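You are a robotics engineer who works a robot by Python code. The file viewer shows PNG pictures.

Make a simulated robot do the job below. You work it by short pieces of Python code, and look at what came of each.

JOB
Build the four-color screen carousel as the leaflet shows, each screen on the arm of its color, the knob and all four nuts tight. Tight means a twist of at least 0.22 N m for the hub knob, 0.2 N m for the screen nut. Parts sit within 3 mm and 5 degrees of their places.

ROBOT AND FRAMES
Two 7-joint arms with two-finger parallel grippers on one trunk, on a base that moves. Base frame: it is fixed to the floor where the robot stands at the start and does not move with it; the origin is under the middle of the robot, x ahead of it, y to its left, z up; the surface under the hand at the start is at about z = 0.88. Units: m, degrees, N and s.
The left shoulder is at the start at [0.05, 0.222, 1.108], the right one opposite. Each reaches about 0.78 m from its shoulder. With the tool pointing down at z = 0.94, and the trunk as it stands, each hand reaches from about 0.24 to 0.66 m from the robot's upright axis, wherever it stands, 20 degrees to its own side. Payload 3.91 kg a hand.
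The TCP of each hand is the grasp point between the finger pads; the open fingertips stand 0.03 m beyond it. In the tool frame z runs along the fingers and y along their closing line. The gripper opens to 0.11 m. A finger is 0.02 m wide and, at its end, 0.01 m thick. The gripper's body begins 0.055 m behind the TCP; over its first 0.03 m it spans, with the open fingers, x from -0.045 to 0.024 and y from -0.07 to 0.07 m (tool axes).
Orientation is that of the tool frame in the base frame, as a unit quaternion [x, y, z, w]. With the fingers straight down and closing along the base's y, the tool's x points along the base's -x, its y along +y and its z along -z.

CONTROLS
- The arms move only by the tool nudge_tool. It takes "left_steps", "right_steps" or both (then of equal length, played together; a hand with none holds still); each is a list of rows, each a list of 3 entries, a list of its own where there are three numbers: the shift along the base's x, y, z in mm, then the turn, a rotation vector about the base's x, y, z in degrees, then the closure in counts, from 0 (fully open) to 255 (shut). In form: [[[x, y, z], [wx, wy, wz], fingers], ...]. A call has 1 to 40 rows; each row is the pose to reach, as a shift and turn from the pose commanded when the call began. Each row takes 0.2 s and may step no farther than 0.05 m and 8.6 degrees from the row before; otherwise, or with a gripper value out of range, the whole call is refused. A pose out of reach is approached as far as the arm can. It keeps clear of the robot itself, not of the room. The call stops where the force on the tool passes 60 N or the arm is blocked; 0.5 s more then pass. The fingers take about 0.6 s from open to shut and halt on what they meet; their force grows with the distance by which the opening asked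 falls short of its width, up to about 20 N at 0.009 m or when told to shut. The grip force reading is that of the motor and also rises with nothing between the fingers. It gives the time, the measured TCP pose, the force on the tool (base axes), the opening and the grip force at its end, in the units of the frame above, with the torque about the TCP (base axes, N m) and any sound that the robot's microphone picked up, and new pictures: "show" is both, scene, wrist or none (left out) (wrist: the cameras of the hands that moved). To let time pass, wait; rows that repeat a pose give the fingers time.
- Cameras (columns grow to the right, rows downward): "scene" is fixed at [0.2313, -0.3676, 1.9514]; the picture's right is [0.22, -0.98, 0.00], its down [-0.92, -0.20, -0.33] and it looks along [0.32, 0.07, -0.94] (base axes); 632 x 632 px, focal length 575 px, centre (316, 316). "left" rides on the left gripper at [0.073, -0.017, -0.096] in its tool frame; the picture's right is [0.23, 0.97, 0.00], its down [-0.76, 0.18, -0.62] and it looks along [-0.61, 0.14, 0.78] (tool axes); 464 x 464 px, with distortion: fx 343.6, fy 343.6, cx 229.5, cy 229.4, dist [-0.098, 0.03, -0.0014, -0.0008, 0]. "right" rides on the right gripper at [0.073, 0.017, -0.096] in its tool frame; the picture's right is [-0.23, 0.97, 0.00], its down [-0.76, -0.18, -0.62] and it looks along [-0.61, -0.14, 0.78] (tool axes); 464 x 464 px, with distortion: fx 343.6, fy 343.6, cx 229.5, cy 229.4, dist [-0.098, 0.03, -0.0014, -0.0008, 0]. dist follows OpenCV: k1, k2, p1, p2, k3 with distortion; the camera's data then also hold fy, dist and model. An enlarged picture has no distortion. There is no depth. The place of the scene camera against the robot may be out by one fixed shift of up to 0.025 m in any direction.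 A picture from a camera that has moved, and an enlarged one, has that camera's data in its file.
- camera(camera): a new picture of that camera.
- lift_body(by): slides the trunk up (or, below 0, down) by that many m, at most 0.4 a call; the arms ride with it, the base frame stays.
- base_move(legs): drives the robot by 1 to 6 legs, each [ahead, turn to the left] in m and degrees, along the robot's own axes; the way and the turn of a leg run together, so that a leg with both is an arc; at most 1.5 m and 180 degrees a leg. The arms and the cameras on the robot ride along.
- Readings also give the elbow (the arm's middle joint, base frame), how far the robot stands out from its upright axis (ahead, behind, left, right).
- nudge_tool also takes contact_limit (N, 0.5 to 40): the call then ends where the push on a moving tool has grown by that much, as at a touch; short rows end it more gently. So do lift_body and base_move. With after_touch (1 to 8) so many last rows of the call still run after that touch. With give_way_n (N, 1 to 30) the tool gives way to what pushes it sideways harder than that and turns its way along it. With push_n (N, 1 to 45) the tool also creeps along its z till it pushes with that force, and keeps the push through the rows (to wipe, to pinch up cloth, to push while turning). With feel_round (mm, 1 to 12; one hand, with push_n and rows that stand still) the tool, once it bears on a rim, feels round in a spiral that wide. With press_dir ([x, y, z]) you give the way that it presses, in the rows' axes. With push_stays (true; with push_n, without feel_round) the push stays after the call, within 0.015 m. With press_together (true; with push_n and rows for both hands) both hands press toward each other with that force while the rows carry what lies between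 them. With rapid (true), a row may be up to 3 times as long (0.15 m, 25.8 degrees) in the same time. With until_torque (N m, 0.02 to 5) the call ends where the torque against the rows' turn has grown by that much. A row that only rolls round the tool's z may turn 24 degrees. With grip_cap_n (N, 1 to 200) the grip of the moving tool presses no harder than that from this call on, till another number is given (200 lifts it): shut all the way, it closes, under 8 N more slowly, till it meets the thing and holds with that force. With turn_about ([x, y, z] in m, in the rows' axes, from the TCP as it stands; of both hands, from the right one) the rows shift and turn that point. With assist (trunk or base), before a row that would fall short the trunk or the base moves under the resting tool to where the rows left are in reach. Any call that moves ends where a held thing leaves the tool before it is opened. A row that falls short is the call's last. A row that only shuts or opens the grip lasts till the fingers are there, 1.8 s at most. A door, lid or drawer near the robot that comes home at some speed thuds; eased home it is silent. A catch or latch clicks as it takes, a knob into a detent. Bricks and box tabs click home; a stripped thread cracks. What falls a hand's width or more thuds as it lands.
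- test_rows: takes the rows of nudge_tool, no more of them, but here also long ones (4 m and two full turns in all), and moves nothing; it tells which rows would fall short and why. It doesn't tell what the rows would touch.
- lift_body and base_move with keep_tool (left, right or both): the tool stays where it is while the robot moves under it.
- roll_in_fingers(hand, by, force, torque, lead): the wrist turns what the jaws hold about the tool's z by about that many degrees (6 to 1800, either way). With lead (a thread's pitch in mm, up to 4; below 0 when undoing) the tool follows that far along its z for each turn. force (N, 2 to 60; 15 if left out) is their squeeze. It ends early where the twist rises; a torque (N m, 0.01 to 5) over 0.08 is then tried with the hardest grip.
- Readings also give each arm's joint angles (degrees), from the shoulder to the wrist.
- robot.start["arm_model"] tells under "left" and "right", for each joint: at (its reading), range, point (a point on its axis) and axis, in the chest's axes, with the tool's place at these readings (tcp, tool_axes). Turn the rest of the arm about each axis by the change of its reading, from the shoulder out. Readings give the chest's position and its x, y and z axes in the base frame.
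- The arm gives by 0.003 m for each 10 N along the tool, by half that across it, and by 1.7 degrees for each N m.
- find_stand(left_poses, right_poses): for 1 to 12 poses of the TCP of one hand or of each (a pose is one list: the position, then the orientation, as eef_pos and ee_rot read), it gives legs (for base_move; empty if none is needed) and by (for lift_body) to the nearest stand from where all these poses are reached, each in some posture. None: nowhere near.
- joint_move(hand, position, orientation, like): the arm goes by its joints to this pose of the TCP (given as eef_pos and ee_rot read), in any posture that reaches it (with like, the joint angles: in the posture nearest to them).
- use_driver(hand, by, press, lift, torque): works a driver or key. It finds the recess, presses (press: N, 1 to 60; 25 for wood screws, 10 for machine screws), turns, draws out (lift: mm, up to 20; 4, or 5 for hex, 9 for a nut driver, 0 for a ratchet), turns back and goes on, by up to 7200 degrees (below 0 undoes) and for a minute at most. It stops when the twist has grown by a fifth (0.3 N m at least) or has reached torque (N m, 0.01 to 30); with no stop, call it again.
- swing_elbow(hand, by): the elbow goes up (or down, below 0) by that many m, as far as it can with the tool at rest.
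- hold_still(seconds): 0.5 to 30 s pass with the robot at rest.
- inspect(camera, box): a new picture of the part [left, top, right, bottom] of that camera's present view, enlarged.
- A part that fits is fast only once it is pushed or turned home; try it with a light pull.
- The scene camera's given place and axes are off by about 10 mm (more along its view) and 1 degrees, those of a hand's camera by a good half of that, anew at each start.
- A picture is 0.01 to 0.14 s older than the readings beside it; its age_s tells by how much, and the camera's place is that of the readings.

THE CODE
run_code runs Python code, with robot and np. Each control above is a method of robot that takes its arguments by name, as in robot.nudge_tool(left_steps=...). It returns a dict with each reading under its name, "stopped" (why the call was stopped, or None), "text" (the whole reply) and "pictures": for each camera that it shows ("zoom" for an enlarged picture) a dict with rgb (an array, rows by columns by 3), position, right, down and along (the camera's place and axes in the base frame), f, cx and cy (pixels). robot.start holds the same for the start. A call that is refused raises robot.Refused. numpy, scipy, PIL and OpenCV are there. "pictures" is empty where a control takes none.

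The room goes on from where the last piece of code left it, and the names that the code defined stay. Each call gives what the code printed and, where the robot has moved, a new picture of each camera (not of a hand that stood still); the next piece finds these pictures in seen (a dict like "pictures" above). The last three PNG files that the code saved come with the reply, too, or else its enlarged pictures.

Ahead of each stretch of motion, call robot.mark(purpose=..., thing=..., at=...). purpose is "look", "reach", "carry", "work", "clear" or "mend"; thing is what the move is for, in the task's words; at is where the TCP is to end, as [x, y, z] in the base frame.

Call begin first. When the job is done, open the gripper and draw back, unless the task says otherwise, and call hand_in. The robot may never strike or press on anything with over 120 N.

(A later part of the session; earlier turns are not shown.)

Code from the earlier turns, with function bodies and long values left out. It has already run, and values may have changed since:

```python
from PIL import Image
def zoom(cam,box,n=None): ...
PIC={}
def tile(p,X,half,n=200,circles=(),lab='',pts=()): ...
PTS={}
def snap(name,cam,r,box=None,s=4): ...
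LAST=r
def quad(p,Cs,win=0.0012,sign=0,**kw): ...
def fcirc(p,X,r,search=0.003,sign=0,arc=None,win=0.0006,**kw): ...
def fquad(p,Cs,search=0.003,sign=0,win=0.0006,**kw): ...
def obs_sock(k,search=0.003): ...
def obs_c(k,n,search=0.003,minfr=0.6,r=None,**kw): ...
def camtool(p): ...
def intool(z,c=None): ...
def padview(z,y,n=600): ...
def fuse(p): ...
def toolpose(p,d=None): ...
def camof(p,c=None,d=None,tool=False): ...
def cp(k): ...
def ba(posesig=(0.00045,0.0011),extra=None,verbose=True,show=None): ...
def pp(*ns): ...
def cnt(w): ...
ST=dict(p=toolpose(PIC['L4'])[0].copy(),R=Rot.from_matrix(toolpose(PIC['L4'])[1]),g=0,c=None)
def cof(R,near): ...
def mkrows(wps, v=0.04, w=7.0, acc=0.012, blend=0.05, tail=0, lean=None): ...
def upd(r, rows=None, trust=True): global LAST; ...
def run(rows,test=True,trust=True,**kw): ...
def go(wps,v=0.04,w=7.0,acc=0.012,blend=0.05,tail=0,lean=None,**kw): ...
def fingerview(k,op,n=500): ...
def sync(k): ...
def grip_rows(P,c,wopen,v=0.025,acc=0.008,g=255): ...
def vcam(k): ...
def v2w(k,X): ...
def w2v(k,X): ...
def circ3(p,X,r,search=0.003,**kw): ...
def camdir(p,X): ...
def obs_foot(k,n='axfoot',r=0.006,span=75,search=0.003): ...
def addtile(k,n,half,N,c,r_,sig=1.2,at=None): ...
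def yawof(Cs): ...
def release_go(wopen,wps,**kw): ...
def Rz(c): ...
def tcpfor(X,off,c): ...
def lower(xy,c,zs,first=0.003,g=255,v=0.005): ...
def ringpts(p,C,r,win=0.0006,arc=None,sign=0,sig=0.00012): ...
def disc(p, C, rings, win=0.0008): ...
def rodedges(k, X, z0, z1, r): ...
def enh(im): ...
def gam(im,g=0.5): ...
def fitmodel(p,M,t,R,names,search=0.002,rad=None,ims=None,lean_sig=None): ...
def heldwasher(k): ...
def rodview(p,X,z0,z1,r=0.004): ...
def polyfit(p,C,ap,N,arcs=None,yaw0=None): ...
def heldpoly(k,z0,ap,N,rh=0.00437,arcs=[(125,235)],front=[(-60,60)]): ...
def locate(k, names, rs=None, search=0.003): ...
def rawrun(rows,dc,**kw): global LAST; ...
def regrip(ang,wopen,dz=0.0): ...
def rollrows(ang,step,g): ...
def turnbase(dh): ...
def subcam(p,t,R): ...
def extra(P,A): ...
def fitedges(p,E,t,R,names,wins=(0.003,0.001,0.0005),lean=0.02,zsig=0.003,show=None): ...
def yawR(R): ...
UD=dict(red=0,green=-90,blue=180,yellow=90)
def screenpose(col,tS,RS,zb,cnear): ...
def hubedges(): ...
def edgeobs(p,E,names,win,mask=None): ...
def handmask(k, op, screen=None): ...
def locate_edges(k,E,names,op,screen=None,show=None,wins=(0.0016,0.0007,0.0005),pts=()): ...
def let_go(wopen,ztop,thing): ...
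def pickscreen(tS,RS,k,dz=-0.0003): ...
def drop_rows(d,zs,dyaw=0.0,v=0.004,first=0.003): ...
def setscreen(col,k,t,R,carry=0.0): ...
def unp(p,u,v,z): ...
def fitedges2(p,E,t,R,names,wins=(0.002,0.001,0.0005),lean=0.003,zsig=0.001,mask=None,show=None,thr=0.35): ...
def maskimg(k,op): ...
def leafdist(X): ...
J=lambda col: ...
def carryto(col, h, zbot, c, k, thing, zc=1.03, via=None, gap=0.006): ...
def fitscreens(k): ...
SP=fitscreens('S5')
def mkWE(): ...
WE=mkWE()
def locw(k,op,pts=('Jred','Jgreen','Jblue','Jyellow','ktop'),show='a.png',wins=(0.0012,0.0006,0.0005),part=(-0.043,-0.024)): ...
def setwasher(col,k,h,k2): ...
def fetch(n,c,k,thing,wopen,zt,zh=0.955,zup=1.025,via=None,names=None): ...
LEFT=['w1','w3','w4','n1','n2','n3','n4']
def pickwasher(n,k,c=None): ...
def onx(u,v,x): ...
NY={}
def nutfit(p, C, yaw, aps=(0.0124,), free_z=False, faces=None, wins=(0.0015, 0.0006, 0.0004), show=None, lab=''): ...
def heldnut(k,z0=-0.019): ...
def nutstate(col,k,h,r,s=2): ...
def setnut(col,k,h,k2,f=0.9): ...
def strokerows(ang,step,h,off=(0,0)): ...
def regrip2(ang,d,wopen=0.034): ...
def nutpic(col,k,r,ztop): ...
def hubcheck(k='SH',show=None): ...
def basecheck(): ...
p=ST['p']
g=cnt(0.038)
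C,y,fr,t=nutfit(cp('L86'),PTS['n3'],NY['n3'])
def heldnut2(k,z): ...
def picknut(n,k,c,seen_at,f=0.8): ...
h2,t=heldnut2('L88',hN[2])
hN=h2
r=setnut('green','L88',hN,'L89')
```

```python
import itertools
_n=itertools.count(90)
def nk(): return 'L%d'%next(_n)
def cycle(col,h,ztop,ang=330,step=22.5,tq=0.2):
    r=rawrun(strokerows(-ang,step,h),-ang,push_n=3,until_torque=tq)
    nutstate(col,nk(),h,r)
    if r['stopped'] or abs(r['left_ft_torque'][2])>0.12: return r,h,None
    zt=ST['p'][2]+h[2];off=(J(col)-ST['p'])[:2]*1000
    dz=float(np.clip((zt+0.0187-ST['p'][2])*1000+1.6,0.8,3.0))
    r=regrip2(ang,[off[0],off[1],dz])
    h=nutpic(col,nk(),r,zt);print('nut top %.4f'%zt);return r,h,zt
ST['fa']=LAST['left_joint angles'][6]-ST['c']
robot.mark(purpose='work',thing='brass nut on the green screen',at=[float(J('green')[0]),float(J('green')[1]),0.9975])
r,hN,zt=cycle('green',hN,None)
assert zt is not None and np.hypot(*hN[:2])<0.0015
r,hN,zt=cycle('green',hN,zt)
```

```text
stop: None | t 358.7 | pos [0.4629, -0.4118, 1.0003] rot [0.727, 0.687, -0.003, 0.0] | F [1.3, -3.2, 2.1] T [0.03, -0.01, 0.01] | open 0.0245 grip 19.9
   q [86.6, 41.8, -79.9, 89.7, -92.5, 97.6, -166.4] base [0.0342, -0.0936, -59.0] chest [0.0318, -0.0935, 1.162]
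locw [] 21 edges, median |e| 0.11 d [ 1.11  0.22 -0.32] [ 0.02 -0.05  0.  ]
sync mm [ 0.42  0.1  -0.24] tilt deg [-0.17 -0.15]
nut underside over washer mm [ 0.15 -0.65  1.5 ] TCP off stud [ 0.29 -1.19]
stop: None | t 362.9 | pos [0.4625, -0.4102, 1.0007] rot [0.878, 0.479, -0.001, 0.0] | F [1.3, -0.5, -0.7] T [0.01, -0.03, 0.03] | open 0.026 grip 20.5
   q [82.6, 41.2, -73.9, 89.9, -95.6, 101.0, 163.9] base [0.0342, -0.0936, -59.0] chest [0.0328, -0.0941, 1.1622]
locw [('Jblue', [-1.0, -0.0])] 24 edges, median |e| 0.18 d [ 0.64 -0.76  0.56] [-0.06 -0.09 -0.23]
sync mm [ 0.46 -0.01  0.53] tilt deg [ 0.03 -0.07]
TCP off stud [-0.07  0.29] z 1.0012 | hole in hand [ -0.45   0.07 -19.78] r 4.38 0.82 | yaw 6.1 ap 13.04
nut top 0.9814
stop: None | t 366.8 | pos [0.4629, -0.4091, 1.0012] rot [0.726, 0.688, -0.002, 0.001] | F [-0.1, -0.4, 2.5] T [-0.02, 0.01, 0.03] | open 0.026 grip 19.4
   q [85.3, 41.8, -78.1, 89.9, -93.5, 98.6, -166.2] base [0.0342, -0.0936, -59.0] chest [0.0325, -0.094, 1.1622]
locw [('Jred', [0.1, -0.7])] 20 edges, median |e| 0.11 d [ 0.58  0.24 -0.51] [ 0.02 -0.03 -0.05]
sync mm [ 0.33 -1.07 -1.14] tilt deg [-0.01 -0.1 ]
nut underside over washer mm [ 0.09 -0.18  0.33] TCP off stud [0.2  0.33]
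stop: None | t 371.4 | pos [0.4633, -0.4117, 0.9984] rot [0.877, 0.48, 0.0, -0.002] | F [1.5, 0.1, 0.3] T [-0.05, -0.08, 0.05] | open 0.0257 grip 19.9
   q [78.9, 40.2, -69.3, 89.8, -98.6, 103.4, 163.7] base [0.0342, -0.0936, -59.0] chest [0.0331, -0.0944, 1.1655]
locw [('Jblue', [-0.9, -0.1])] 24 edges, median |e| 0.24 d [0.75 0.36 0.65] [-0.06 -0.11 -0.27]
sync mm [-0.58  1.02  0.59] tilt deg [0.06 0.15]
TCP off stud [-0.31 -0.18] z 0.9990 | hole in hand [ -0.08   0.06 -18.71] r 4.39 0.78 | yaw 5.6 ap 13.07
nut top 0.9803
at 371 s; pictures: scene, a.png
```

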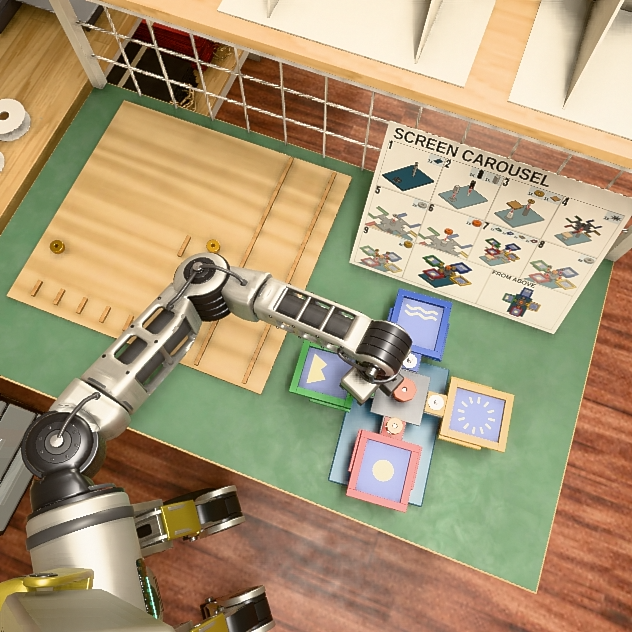

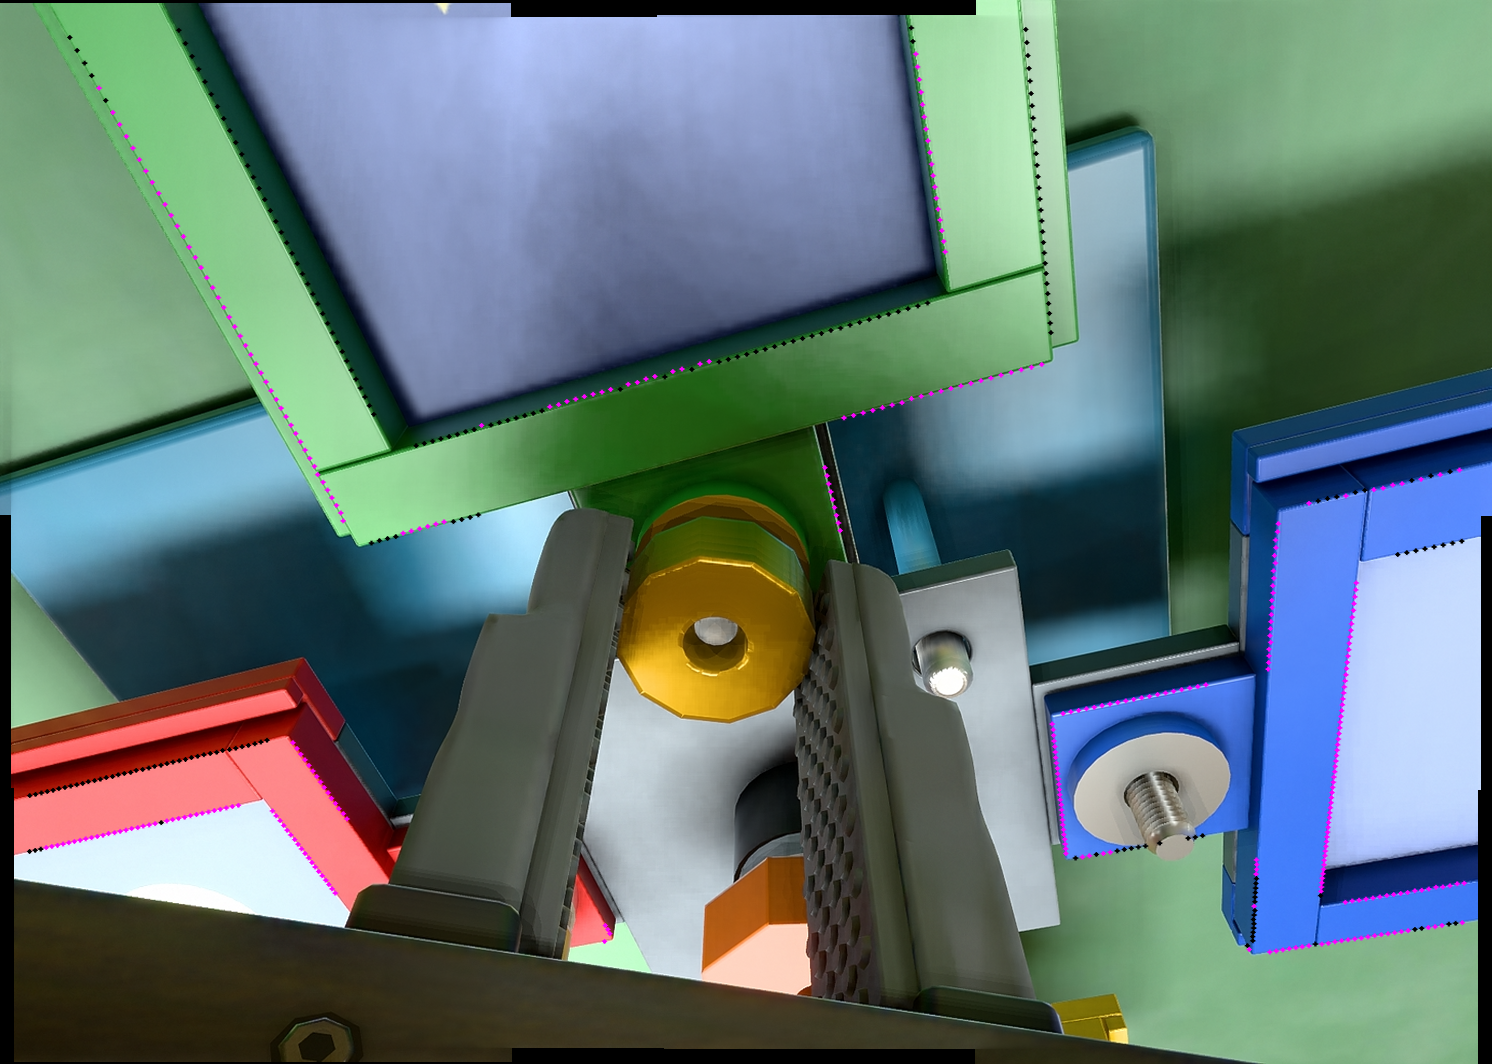

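```python
r,hN,zt=cycle('green',hN,zt,step=20)
```

```text
stop: None | t 375.4 | pos [0.4633, -0.4104, 0.9974] rot [0.726, 0.688, -0.001, -0.002] | F [0.2, -0.4, 3.5] T [0.03, -0.01, 0.01] | open 0.0259 grip 20.0
   q [84.0, 41.6, -77.1, 89.8, -94.3, 98.9, -166.3] base [0.0342, -0.0936, -59.0] chest [0.0327, -0.0943, 1.1655]
locw [('Jred', [-0.5, -1.0])] 20 edges, median |e| 0.20 d [ 0.87 -0.35  0.11] [ 0.04 -0.11 -0.18]
sync mm [-0.01  0.11  0.53] tilt deg [-0.16  0.12]
nut underside over washer mm [ 0.09  0.21 -0.73] TCP off stud [0.26 0.21]
stop: None | t 379.7 | pos [0.463, -0.4106, 0.9979] rot [0.879, 0.477, 0.0, 0.0] | F [1.0, -0.6, -0.2] T [-0.01, -0.06, 0.04] | open 0.0245 grip 20.3
   q [80.7, 40.7, -71.3, 90.0, -97.3, 102.4, 163.6] base [0.0342, -0.0936, -59.0] chest [0.0333, -0.0945, 1.1614]
locw [('Jblue', [-1.2, 0.3])] 21 edges, median |e| 0.31 d [ 0.16 -0.69  0.65] [-0.07 -0.12 -0.17]
sync mm [-0.91 -0.49  0.46] tilt deg [ 0.14 -0.09]
TCP off stud [-0.94 -0.58] z 0.9984 | hole in hand [  0.11   0.04 -19.14] r 4.37 0.78 | yaw 5.9 ap 13.03
nut top 0.9792
at 380 s; pictures: scene, a.png
```

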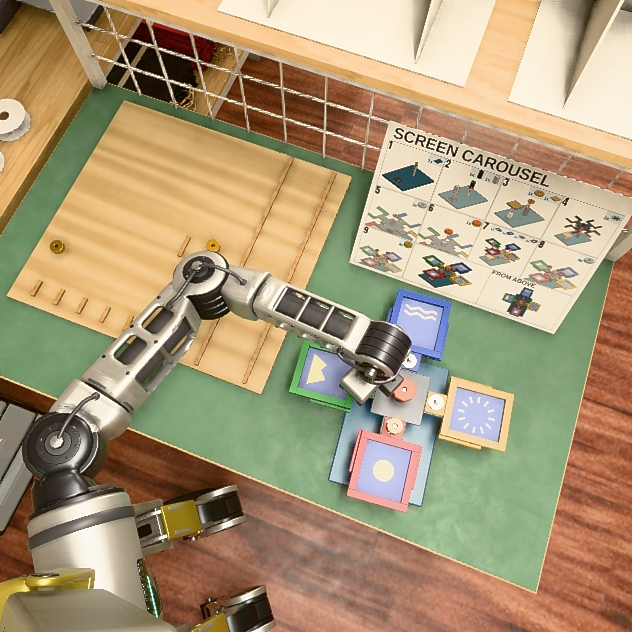

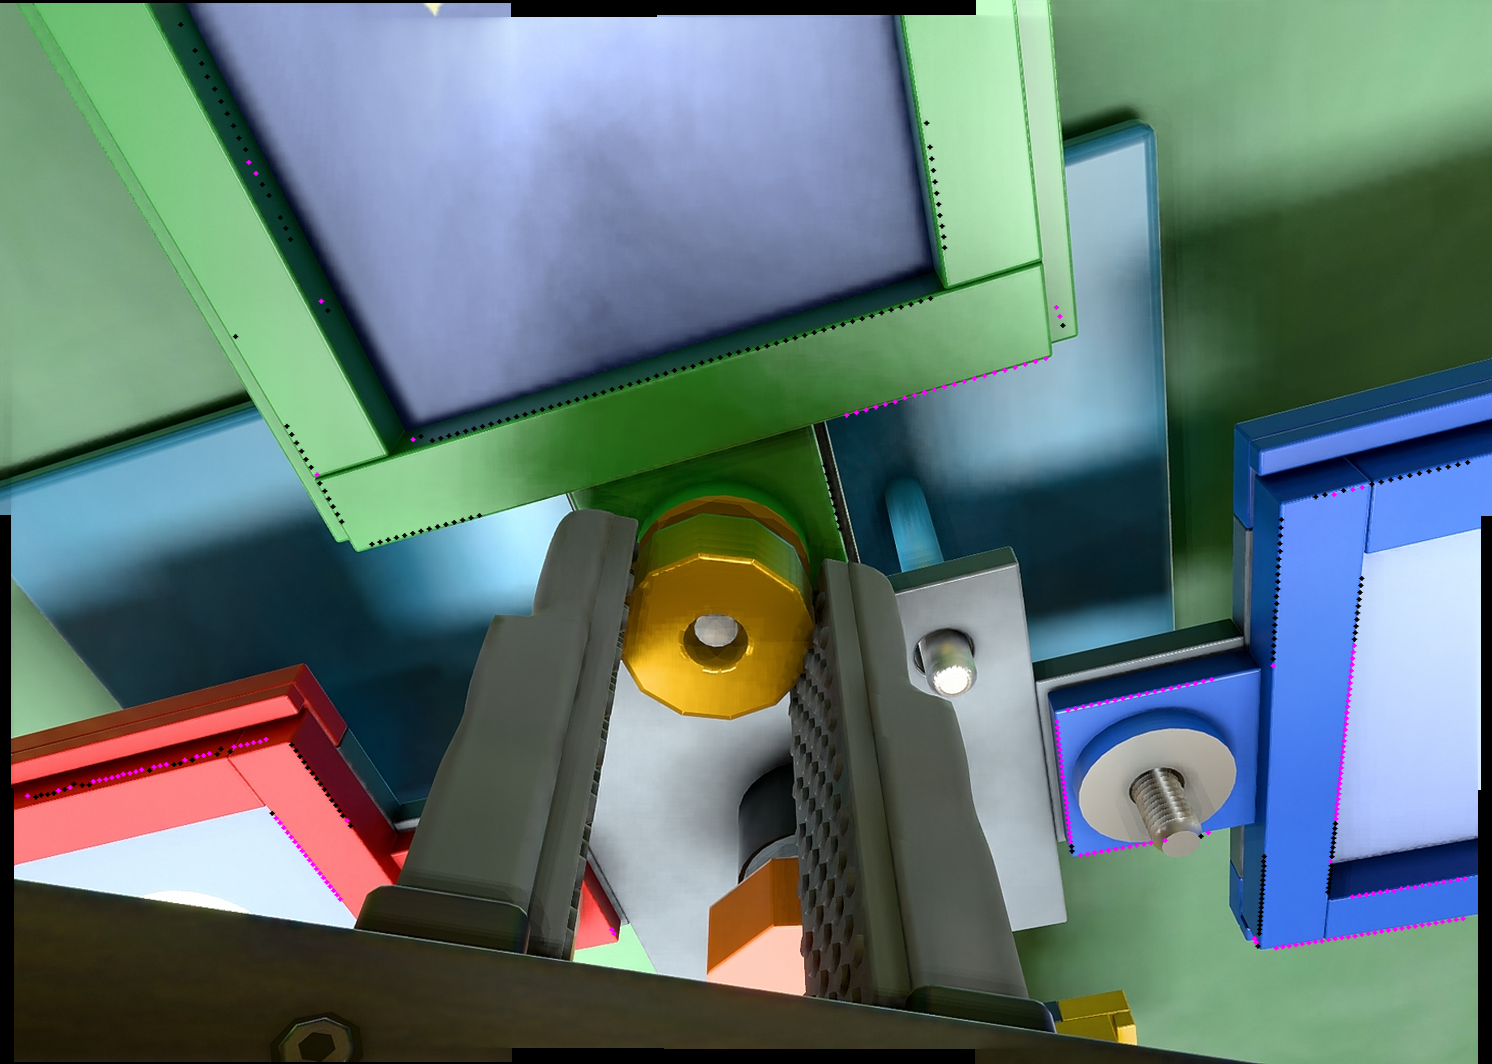

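```python
hubcheck()
def finish(col,h):
    c0=ST['c'];r=rawrun(strokerows(-320,13,h),-320,push_n=3,until_torque=0.23);print('turned',ST['c']-c0)
    if not r['stopped'] or 'torque' not in r['stopped']: return r
    c0=ST['c'];r=rawrun(strokerows(-30,3,h),-30,until_torque=0.31);print('turned',ST['c']-c0)
    nutstate(col,nk(),h,r);return r
r=finish('green',hN)
hubcheck()
z=zoom('left',[170,125,280,235]);Image.fromarray(z['rgb']).save('b.png')
```

```text
turn CCW since S5 [('red', ['0.96 deg(0.99)', '0.98 deg(0.98)']), ('green', ['-0.58 deg(0.44)', '1.03 deg(0.99)']), ('blue', ['0.99 deg(0.99)', '0.99 deg(0.98)']), ('yellow', ['0.91 deg(0.99)', '0.91 deg(1.00)'])]
base mm ['front right x 0.00(1.00)', 'front left x 0.00(1.00)', 'near side y 0.00(1.00)', 'left side y 0.00(1.00)', 'back x 0.00(1.00)']
stop: stopped in row 11 (left hand): the torque grew by the amount asked; the commanded pose is now the measured one | t 382.3 | pos [0.4629, -0.4102, 0.9973] rot [0.89, -0.457, 0.0, -0.003] | F [0.7, -0.3, -0.6] T [-0.01, -0.02, -0.22] | open 0.0245 grip 19.3
   q [82.4, 41.0, -74.0, 90.0, -96.0, 101.2, 52.6] base [0.0342, -0.0936, -59.0] chest [0.0332, -0.0945, 1.1614]
    ['stopped in row 11 (left hand): the torque grew by the amount asked; the commanded pose is now the measured one']
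turned -111.1213782532626
stop: stopped in row 3 (left hand): the torque grew by the amount asked; the commanded pose is now the measured one | t 383.2 | pos [0.4631, -0.4103, 0.9973] rot [0.88, -0.475, 0.003, 0.0] | F [0.1, -0.2, 0.4] T [-0.05, 0.0, -0.18] | open 0.0243 grip 20.2
   q [82.3, 41.2, -73.9, 90.3, -96.2, 100.9, 50.3] base [0.0342, -0.0936, -59.0] chest [0.0332, -0.0944, 1.1614]
    ['stopped in row 3 (left hand): the torque grew by the amount asked; the commanded pose is now the measured one']
turned -2.3593082127711256
locw [('ktop', [2.0, 1.8])] 17 edges, median |e| 0.35 d [-0.12  0.22  0.27] [-0.05 -0.   -0.26]
sync mm [-0.51  0.56  0.57] tilt deg [ 0.3  -0.27]
nut underside over washer mm [-0.16  0.52 -1.21] TCP off stud [-0.44  0.76]
turn CCW since S5 [('red', ['0.75 deg(0.99)', '0.75 deg(0.99)']), ('green', ['-0.13 deg(0.48)', '0.78 deg(0.99)']), ('blue', ['0.76 deg(0.99)', '0.75 deg(0.98)']), ('yellow', ['0.68 deg(1.00)', '0.68 deg(1.00)'])]
base mm ['front right x 0.00(1.00)', 'front left x 0.00(1.00)', 'near side y 0.00(1.00)', 'left side y 0.00(1.00)', 'back x 0.00(1.00)']
at 383 s; pictures: scene, left, a.png, b.png
```

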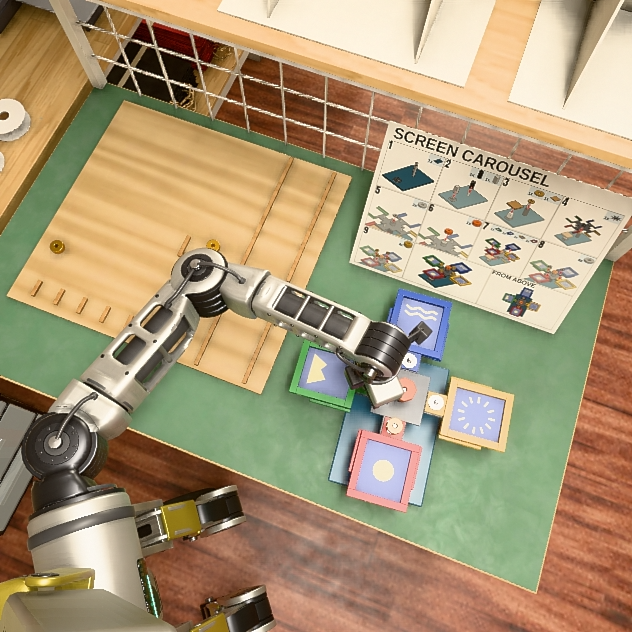

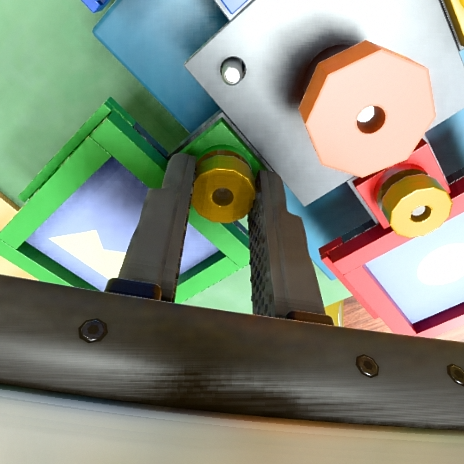

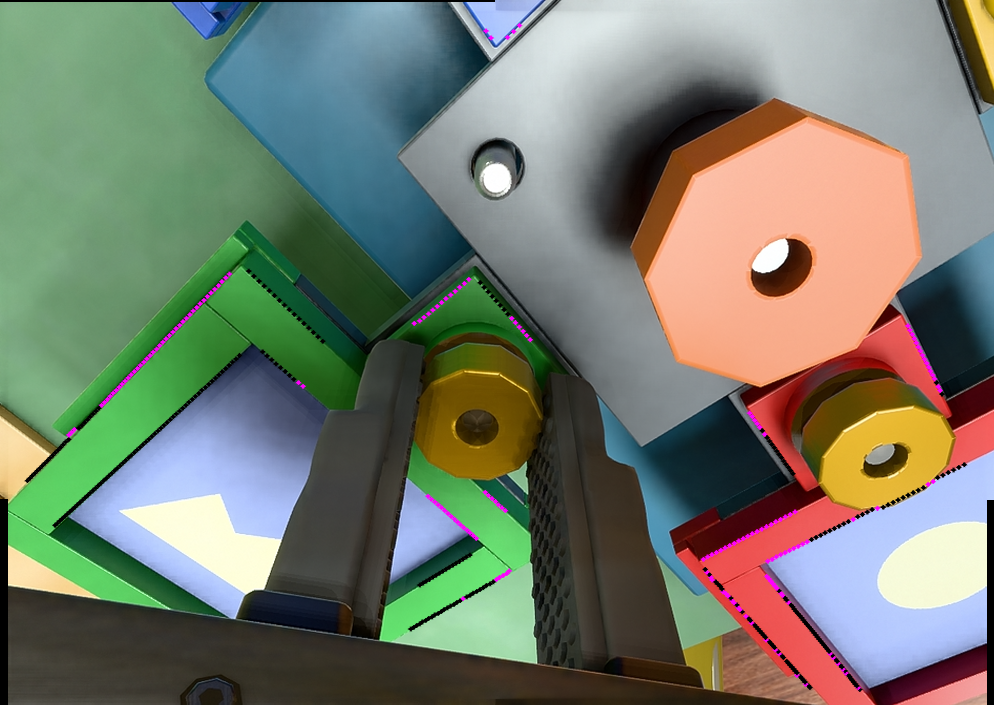

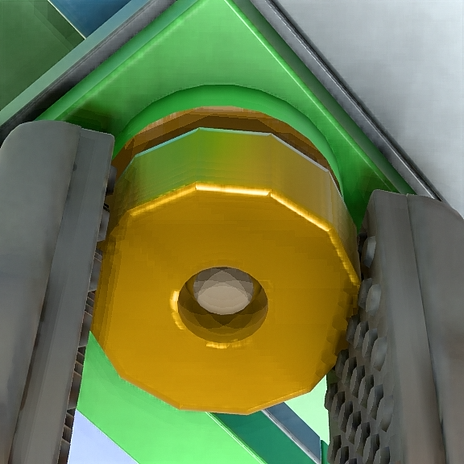

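```python
def twist(a):
    n=max(1,int(np.ceil(a/1.5)));rows=[[[0,0,0],[0,0,-a*(i+1)/n],255] for i in range(n)];rows+=[rows[-1]]*2
    c0=ST['c'];r=rawrun(rows,-a);print('turned %.2f'%(ST['c']-c0),'Tz',r['left_ft_torque'][2]);return r
r=twist(2.5)
```

```text
stop: None | t 384.1 | pos [0.4634, -0.4102, 0.9973] rot [0.873, -0.487, 0.003, 0.0] | F [0.8, 0.6, 0.9] T [0.01, -0.06, 0.25] | open 0.0243 grip 20.2
   q [82.3, 41.2, -73.9, 90.3, -96.1, 100.9, 48.6] base [0.0342, -0.0936, -59.0] chest [0.0333, -0.0944, 1.1614]
turned -1.28 Tz 0.25
at 384 s; pictures: scene
```

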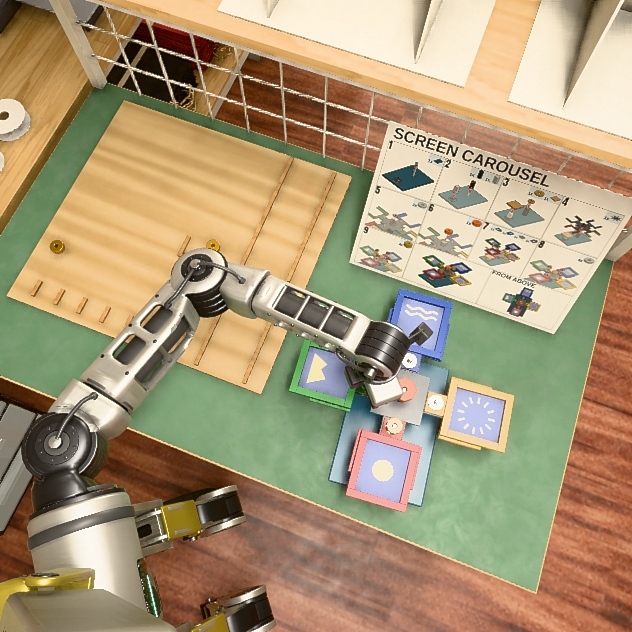

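```python
r=twist(4.0)
```

```text
stop: None | t 385.2 | pos [0.463, -0.4095, 0.9968] rot [0.857, -0.515, 0.003, 0.001] | F [1.4, 1.3, 2.7] T [0.02, 0.03, 0.42] | open 0.0246 grip 19.7
   q [82.4, 41.3, -74.0, 90.3, -96.1, 100.8, 44.9] base [0.0342, -0.0936, -59.0] chest [0.0332, -0.0943, 1.1614]
turned -3.70 Tz 0.42
at 385 s; pictures: scene, left
```

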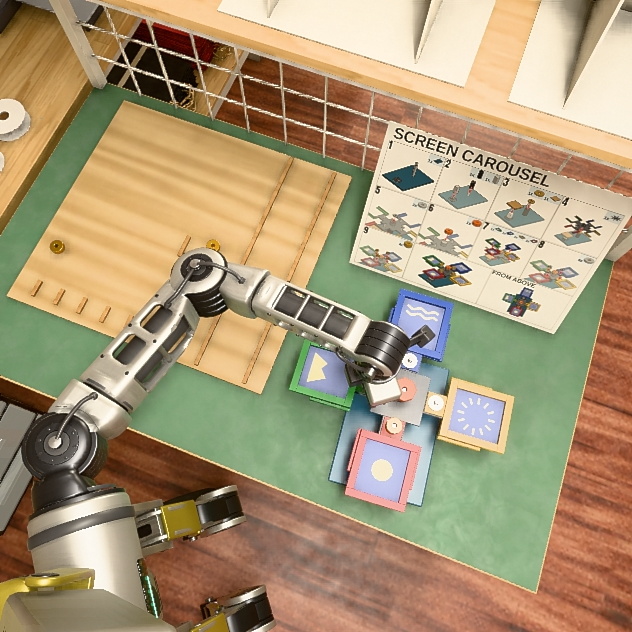

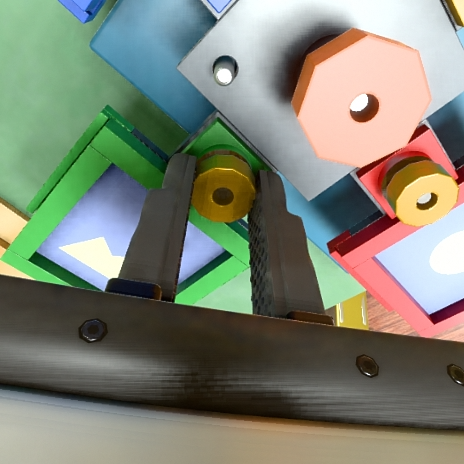

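```python
print(ST['c'])
r=let_go(0.036,1.025,'brass nut')
k=nk();r=fetch('n2',2.5,k,'brass nut',0.038,0.9202,zh=0.958)
q=cp(k);C,y,fr,t=nutfit(q,PTS['n2'],NY['n2']);print(np.round((C-PTS['n2'])*1000,2),y,fr);Image.fromarray(t).save('a.png')
hubcheck(show='c.png')
def knobyaw(k):
    p=cp(k);return polyfit(p,PTS['ktop'],0.02,8)
print('knob',knobyaw('S5'),knobyaw('SH'))
```

```text
-62.006378505754746
   reading-expected mm [-0.9 -1.6  1.5] deg [ 0.24 -0.28 -0.51]
stop: None | t 386.6 | pos [0.4621, -0.4111, 1.0265] rot [0.855, -0.519, 0.001, -0.003] | F [-0.6, 0.5, -0.5] T [0.0, 0.03, -0.03] | open 0.0355 grip 0.2
   q [85.3, 40.4, -72.8, 89.1, -94.0, 104.4, 44.3] base [0.0342, -0.0936, -59.0] chest [0.0332, -0.0944, 1.1614]
    ["left joints allow a turn about the tool's z of: [210.0, -130.0]", 'stops so far: 1']
rows 14
   reading-expected mm [ 1.5 -0.5  0.8] deg [-0.23 -0.12 -0.44]
stop: None | t 389.9 | pos [0.692, -0.0625, 0.9588] rot [1.0, 0.018, 0.001, 0.002] | F [0.7, 0.3, 0.5] T [-0.01, 0.0, 0.0] | open 0.0377 grip 0.1
   q [70.1, 98.8, -75.3, 89.8, -87.0, 84.8, 52.7] base [0.0342, -0.0936, -59.0] chest [0.032, -0.0935, 1.1587]
    ["left joints allow a turn about the tool's z of: [220.0, -120.0]", 'stops so far: 1']
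no points
sync mm [-0.8   0.23  0.16] tilt deg [ 0.15 -0.22]
over n2 [ 0.1  -0.05 57.44]
[-0.37 -0.09  0.  ] 16.459858779917347 0.5844155844155844
turn CCW since S5 [('red', ['-0.18 deg(1.00)', '-0.18 deg(1.00)']), ('green', ['-0.13 deg(1.00)', '-0.13 deg(1.00)']), ('blue', ['-0.15 deg(0.99)', '-0.17 deg(0.99)']), ('yellow', ['-0.25 deg(1.00)', '-0.25 deg(1.00)'])]
base mm ['front right x 0.00(1.00)', 'front left x 0.00(1.00)', 'near side y 0.00(1.00)', 'left side y 0.00(1.00)', 'back x 0.00(1.00)']
knob (np.float64(27.61863549148886), np.float64(0.01872557766484124), 0.4875) (np.float64(27.768614988515296), np.float64(0.018708599099930223), 0.45)
at 390 s; pictures: scene, left, b.png, a.png, c.png
```

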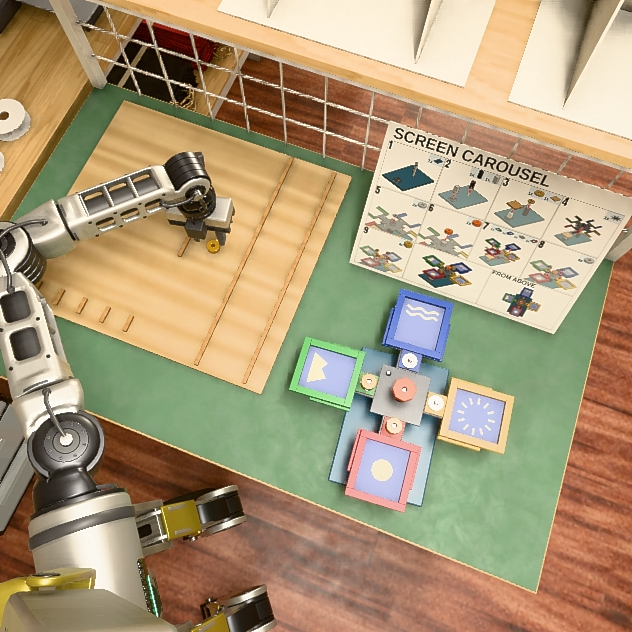

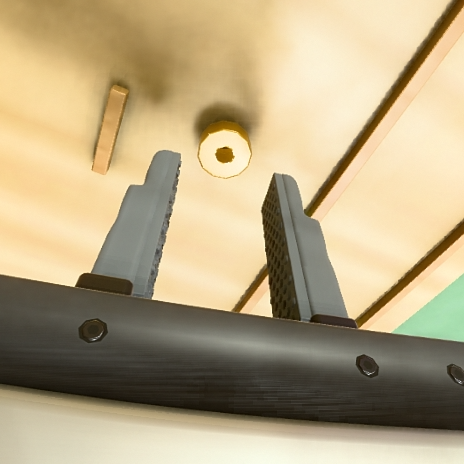

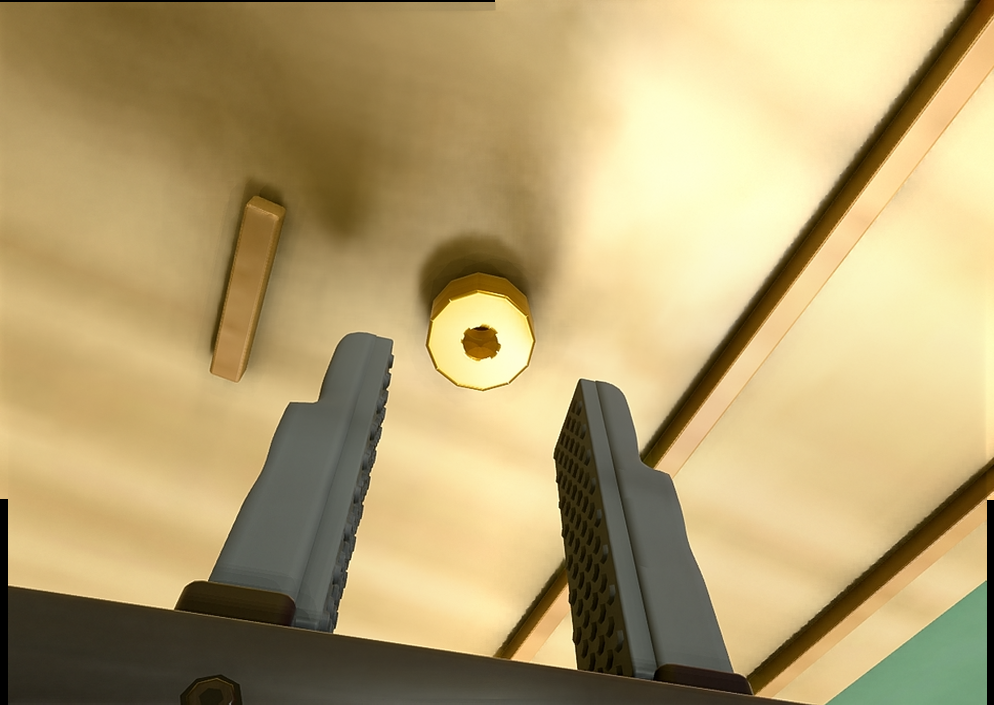

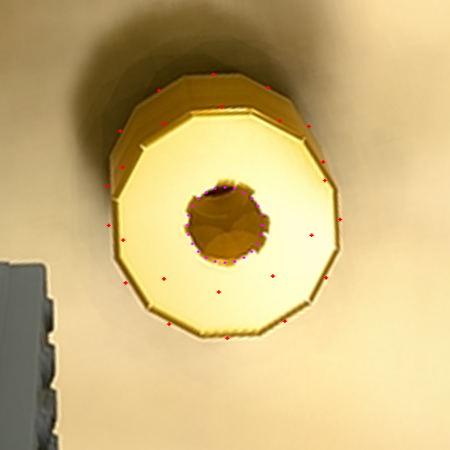

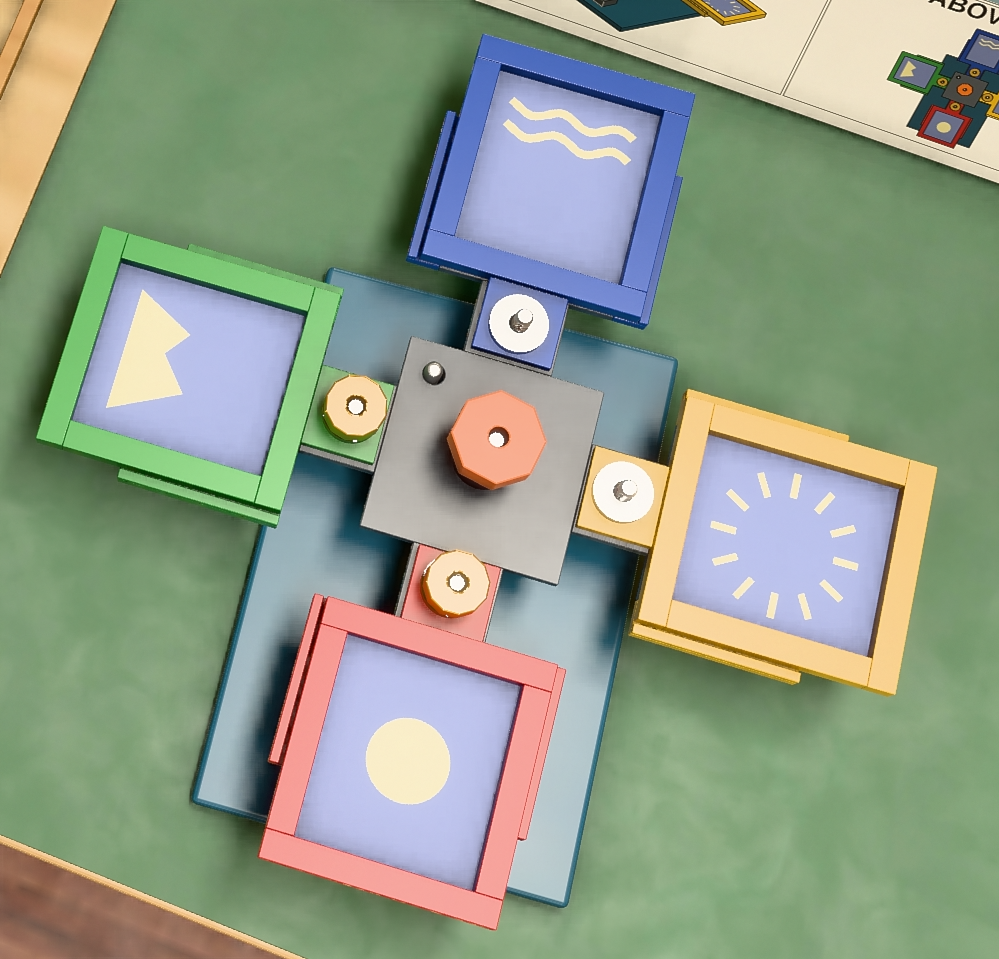

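```python
J0={col:J(col).copy()+[0.00009,0.00017,0] for col in UD};SP0={c_:(t.copy(),R.copy()) for c_,(t,R) in SP.items()}
def sethub(a):
    global WE
    A=np.r_[np.mean([J0[c_] for c_ in UD],0)[:2],0]
    for col in UD:
        PTS['J'+col]=A+Rz(a)@(J0[col]-A);SP[col]=(A+Rz(a)@(SP0[col][0]-A),Rz(a)@SP0[col][1])
    WE=mkWE()
sethub(-0.17)
p=cp('SH')
for col in ('blue','yellow'): C,rr,fr,_=fcirc(p,J(col),0.003,0.001);print(col,np.round((C-J(col))*1000,2),rr,fr)
k=nk();r,hN=picknut('n2',k,2.5,PTS['n2']+[-0.0001,-0.0003,0],f=0.6);LEFT.remove('n2')
assert 0.0235<r['left_opening']<0.027 and np.hypot(*hN[:2])<0.002
k=nk();r=carryto('yellow',hN,hN[2]-0.016,70.5,k,'brass nut for the yellow screen',zc=1.052,gap=0.005)
locw(k,r['left_opening'],part=(-0.036,-0.018),pts=('Jblue','ktop'));sync(k)
h2,t=heldnut2(k,hN[2]);Image.fromarray(t).save('b.png')
print('nut over stud',(v2w(k,h2-[0,0,0.016])-J('yellow'))*1000)
```

```text
blue [-0.19  0.09  0.  ] 0.003077382492467825 0.7
yellow [-0.2   0.09  0.  ] 0.0031234420309445648 0.6583333333333333
   reading-expected mm [-0.6  0.  -0.7] deg [ 0.35 -0.11  0.02]
stop: None | t 392.1 | pos [0.6899, -0.0622, 0.9195] rot [1.0, 0.022, 0.001, -0.003] | F [-0.5, 0.3, -0.1] T [0.01, 0.02, 0.01] | open 0.0253 grip 20.3
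   q [66.6, 97.5, -79.1, 89.1, -87.0, 78.1, 53.5] base [0.0342, -0.0936, -59.0] chest [0.032, -0.0934, 1.1587]
    ["left joints allow a turn about the tool's z of: [220.0, -110.0]", 'stops so far: 1']
sync mm [-0.86  0.01 -0.79] tilt deg [0.09 0.33]
hole in hand [  1.23  -0.05 -18.34] r 4.72 0.43 | outline [  1.15   0.06 -18.34] -0.3 0.78
rows 18
   reading-expected mm [ 2.1 -2.   0.8] deg [-0.39  0.15 -0.45]
stop: None | t 396.1 | pos [0.4542, -0.533, 1.0162] rot [0.819, 0.574, -0.003, 0.002] | F [0.0, 0.2, -0.4] T [-0.01, 0.03, -0.03] | open 0.0253 grip 19.7
   q [90.1, 15.2, -79.2, 49.2, -97.0, 97.8, 163.0] base [0.0342, -0.0936, -59.0] chest [0.0334, -0.0939, 1.1626]
    ["left joints allow a turn about the tool's z of: [330.0, -10.0]", 'stops so far: 1']
locw [('Jblue', [0.0, -0.9]), ('ktop', [-0.5, -1.5])] 19 edges, median |e| 0.20 d [0.06 0.62 0.16] [-0.03 -0.01  0.05]
sync mm [-0.41  0.74 -0.2 ] tilt deg [-0.02 -0.4 ]
hole in hand [  0.76   0.08 -18.34] r 4.38 0.91 | outline [  0.42   0.12 -18.34] -3.3 0.62
nut over stud [ 1.4941 -1.9005  5.5548]
at 396 s; pictures: scene, left, c.png, a.png, b.png
```

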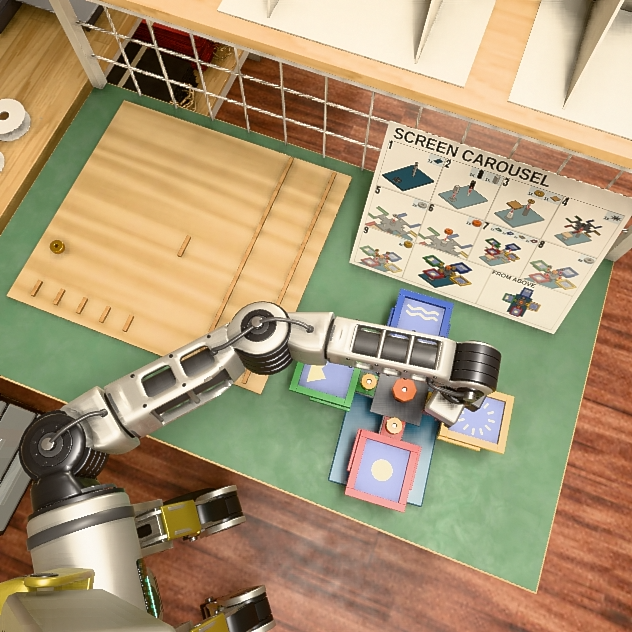

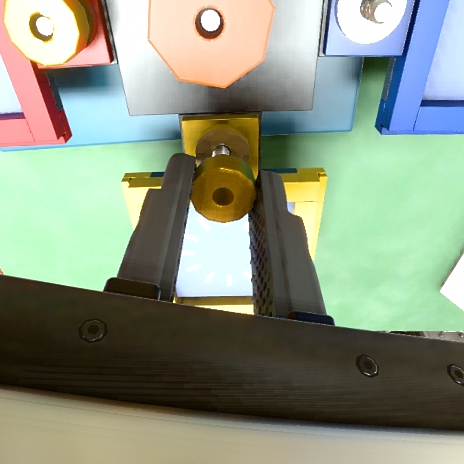

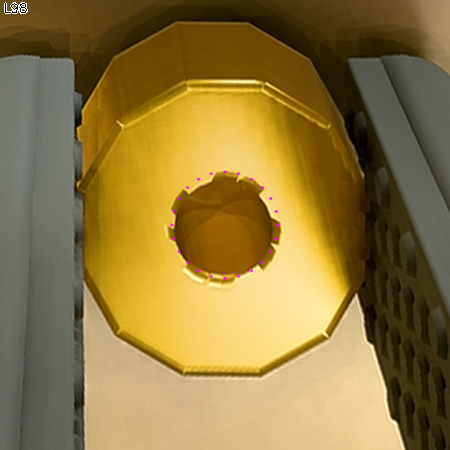

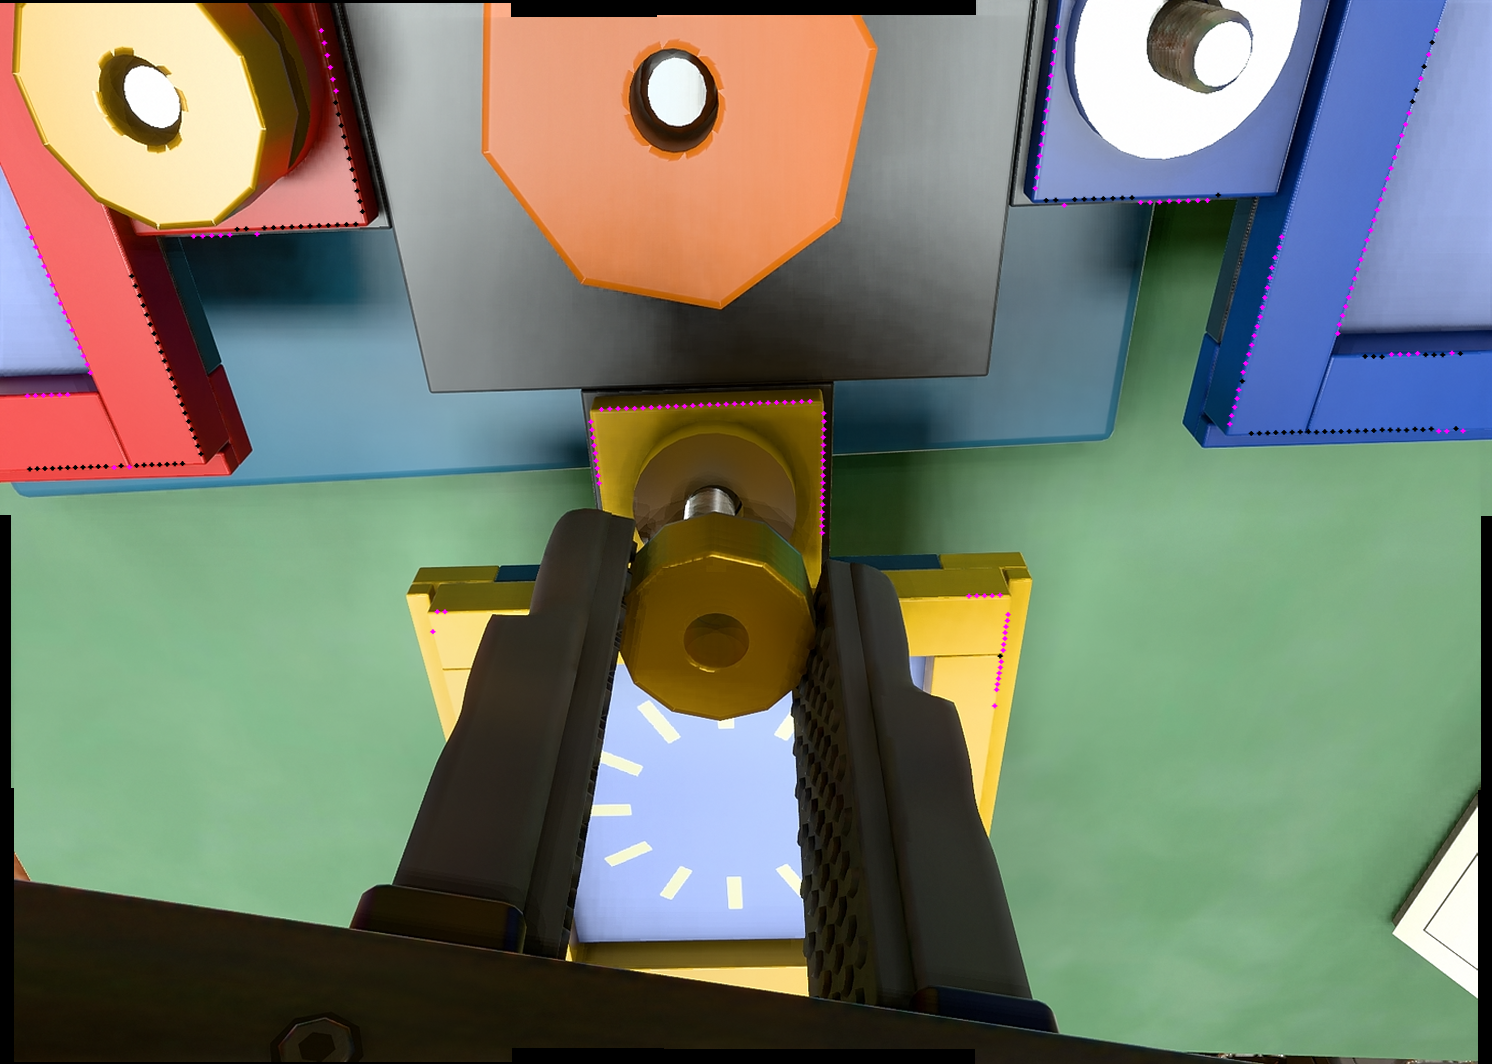

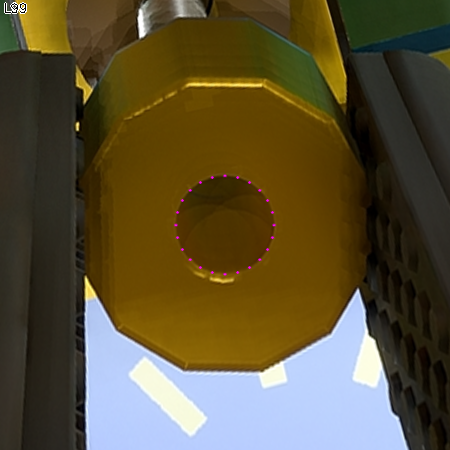

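```python
hN=h2
r=setnut('yellow',k,hN,nk(),f=0.9)
```

```text
shift [-1.34  1.71] seat z 0.9983
stop: stopped in row 7 (left hand): the force on the tool changed by as much as was asked; the commanded pose now lies on the row's line, as far along as the tool got | t 398.2 | pos [0.4521, -0.5303, 1.0015] rot [0.819, 0.574, -0.003, 0.002] | F [0.0, -0.2, 0.2] T [0.0, -0.02, 0.0] | open 0.0248 grip 20.3
   q [88.6, 16.0, -79.6, 51.0, -97.3, 96.5, 163.9] base [0.0342, -0.0936, -59.0] chest [0.0334, -0.0938, 1.1626]
    ["left joints allow a turn about the tool's z of: [330.0, -10.0]", 'stops so far: 1', "stopped in row 7 (left hand): the force on the tool changed by as much as was asked; the commanded pose now lies on the row's line, as far along as the tool got"]
locw [('Jred', [0.8, -0.2]), ('Jblue', [-0.3, -1.0]), ('ktop', [-1.2, -1.1])] 17 edges, median |e| 0.16 d [ 0.33 -0.24 -0.06] [-0.07 -0.03  0.06]
sync mm [ 0.12 -0.25 -0.27] tilt deg [-0.08 -0.43]
nut underside over washer mm [-0.12 -0.22  2.94] TCP off stud [-0.26 -0.7 ]
at 398 s; pictures: scene, left, a.png
```

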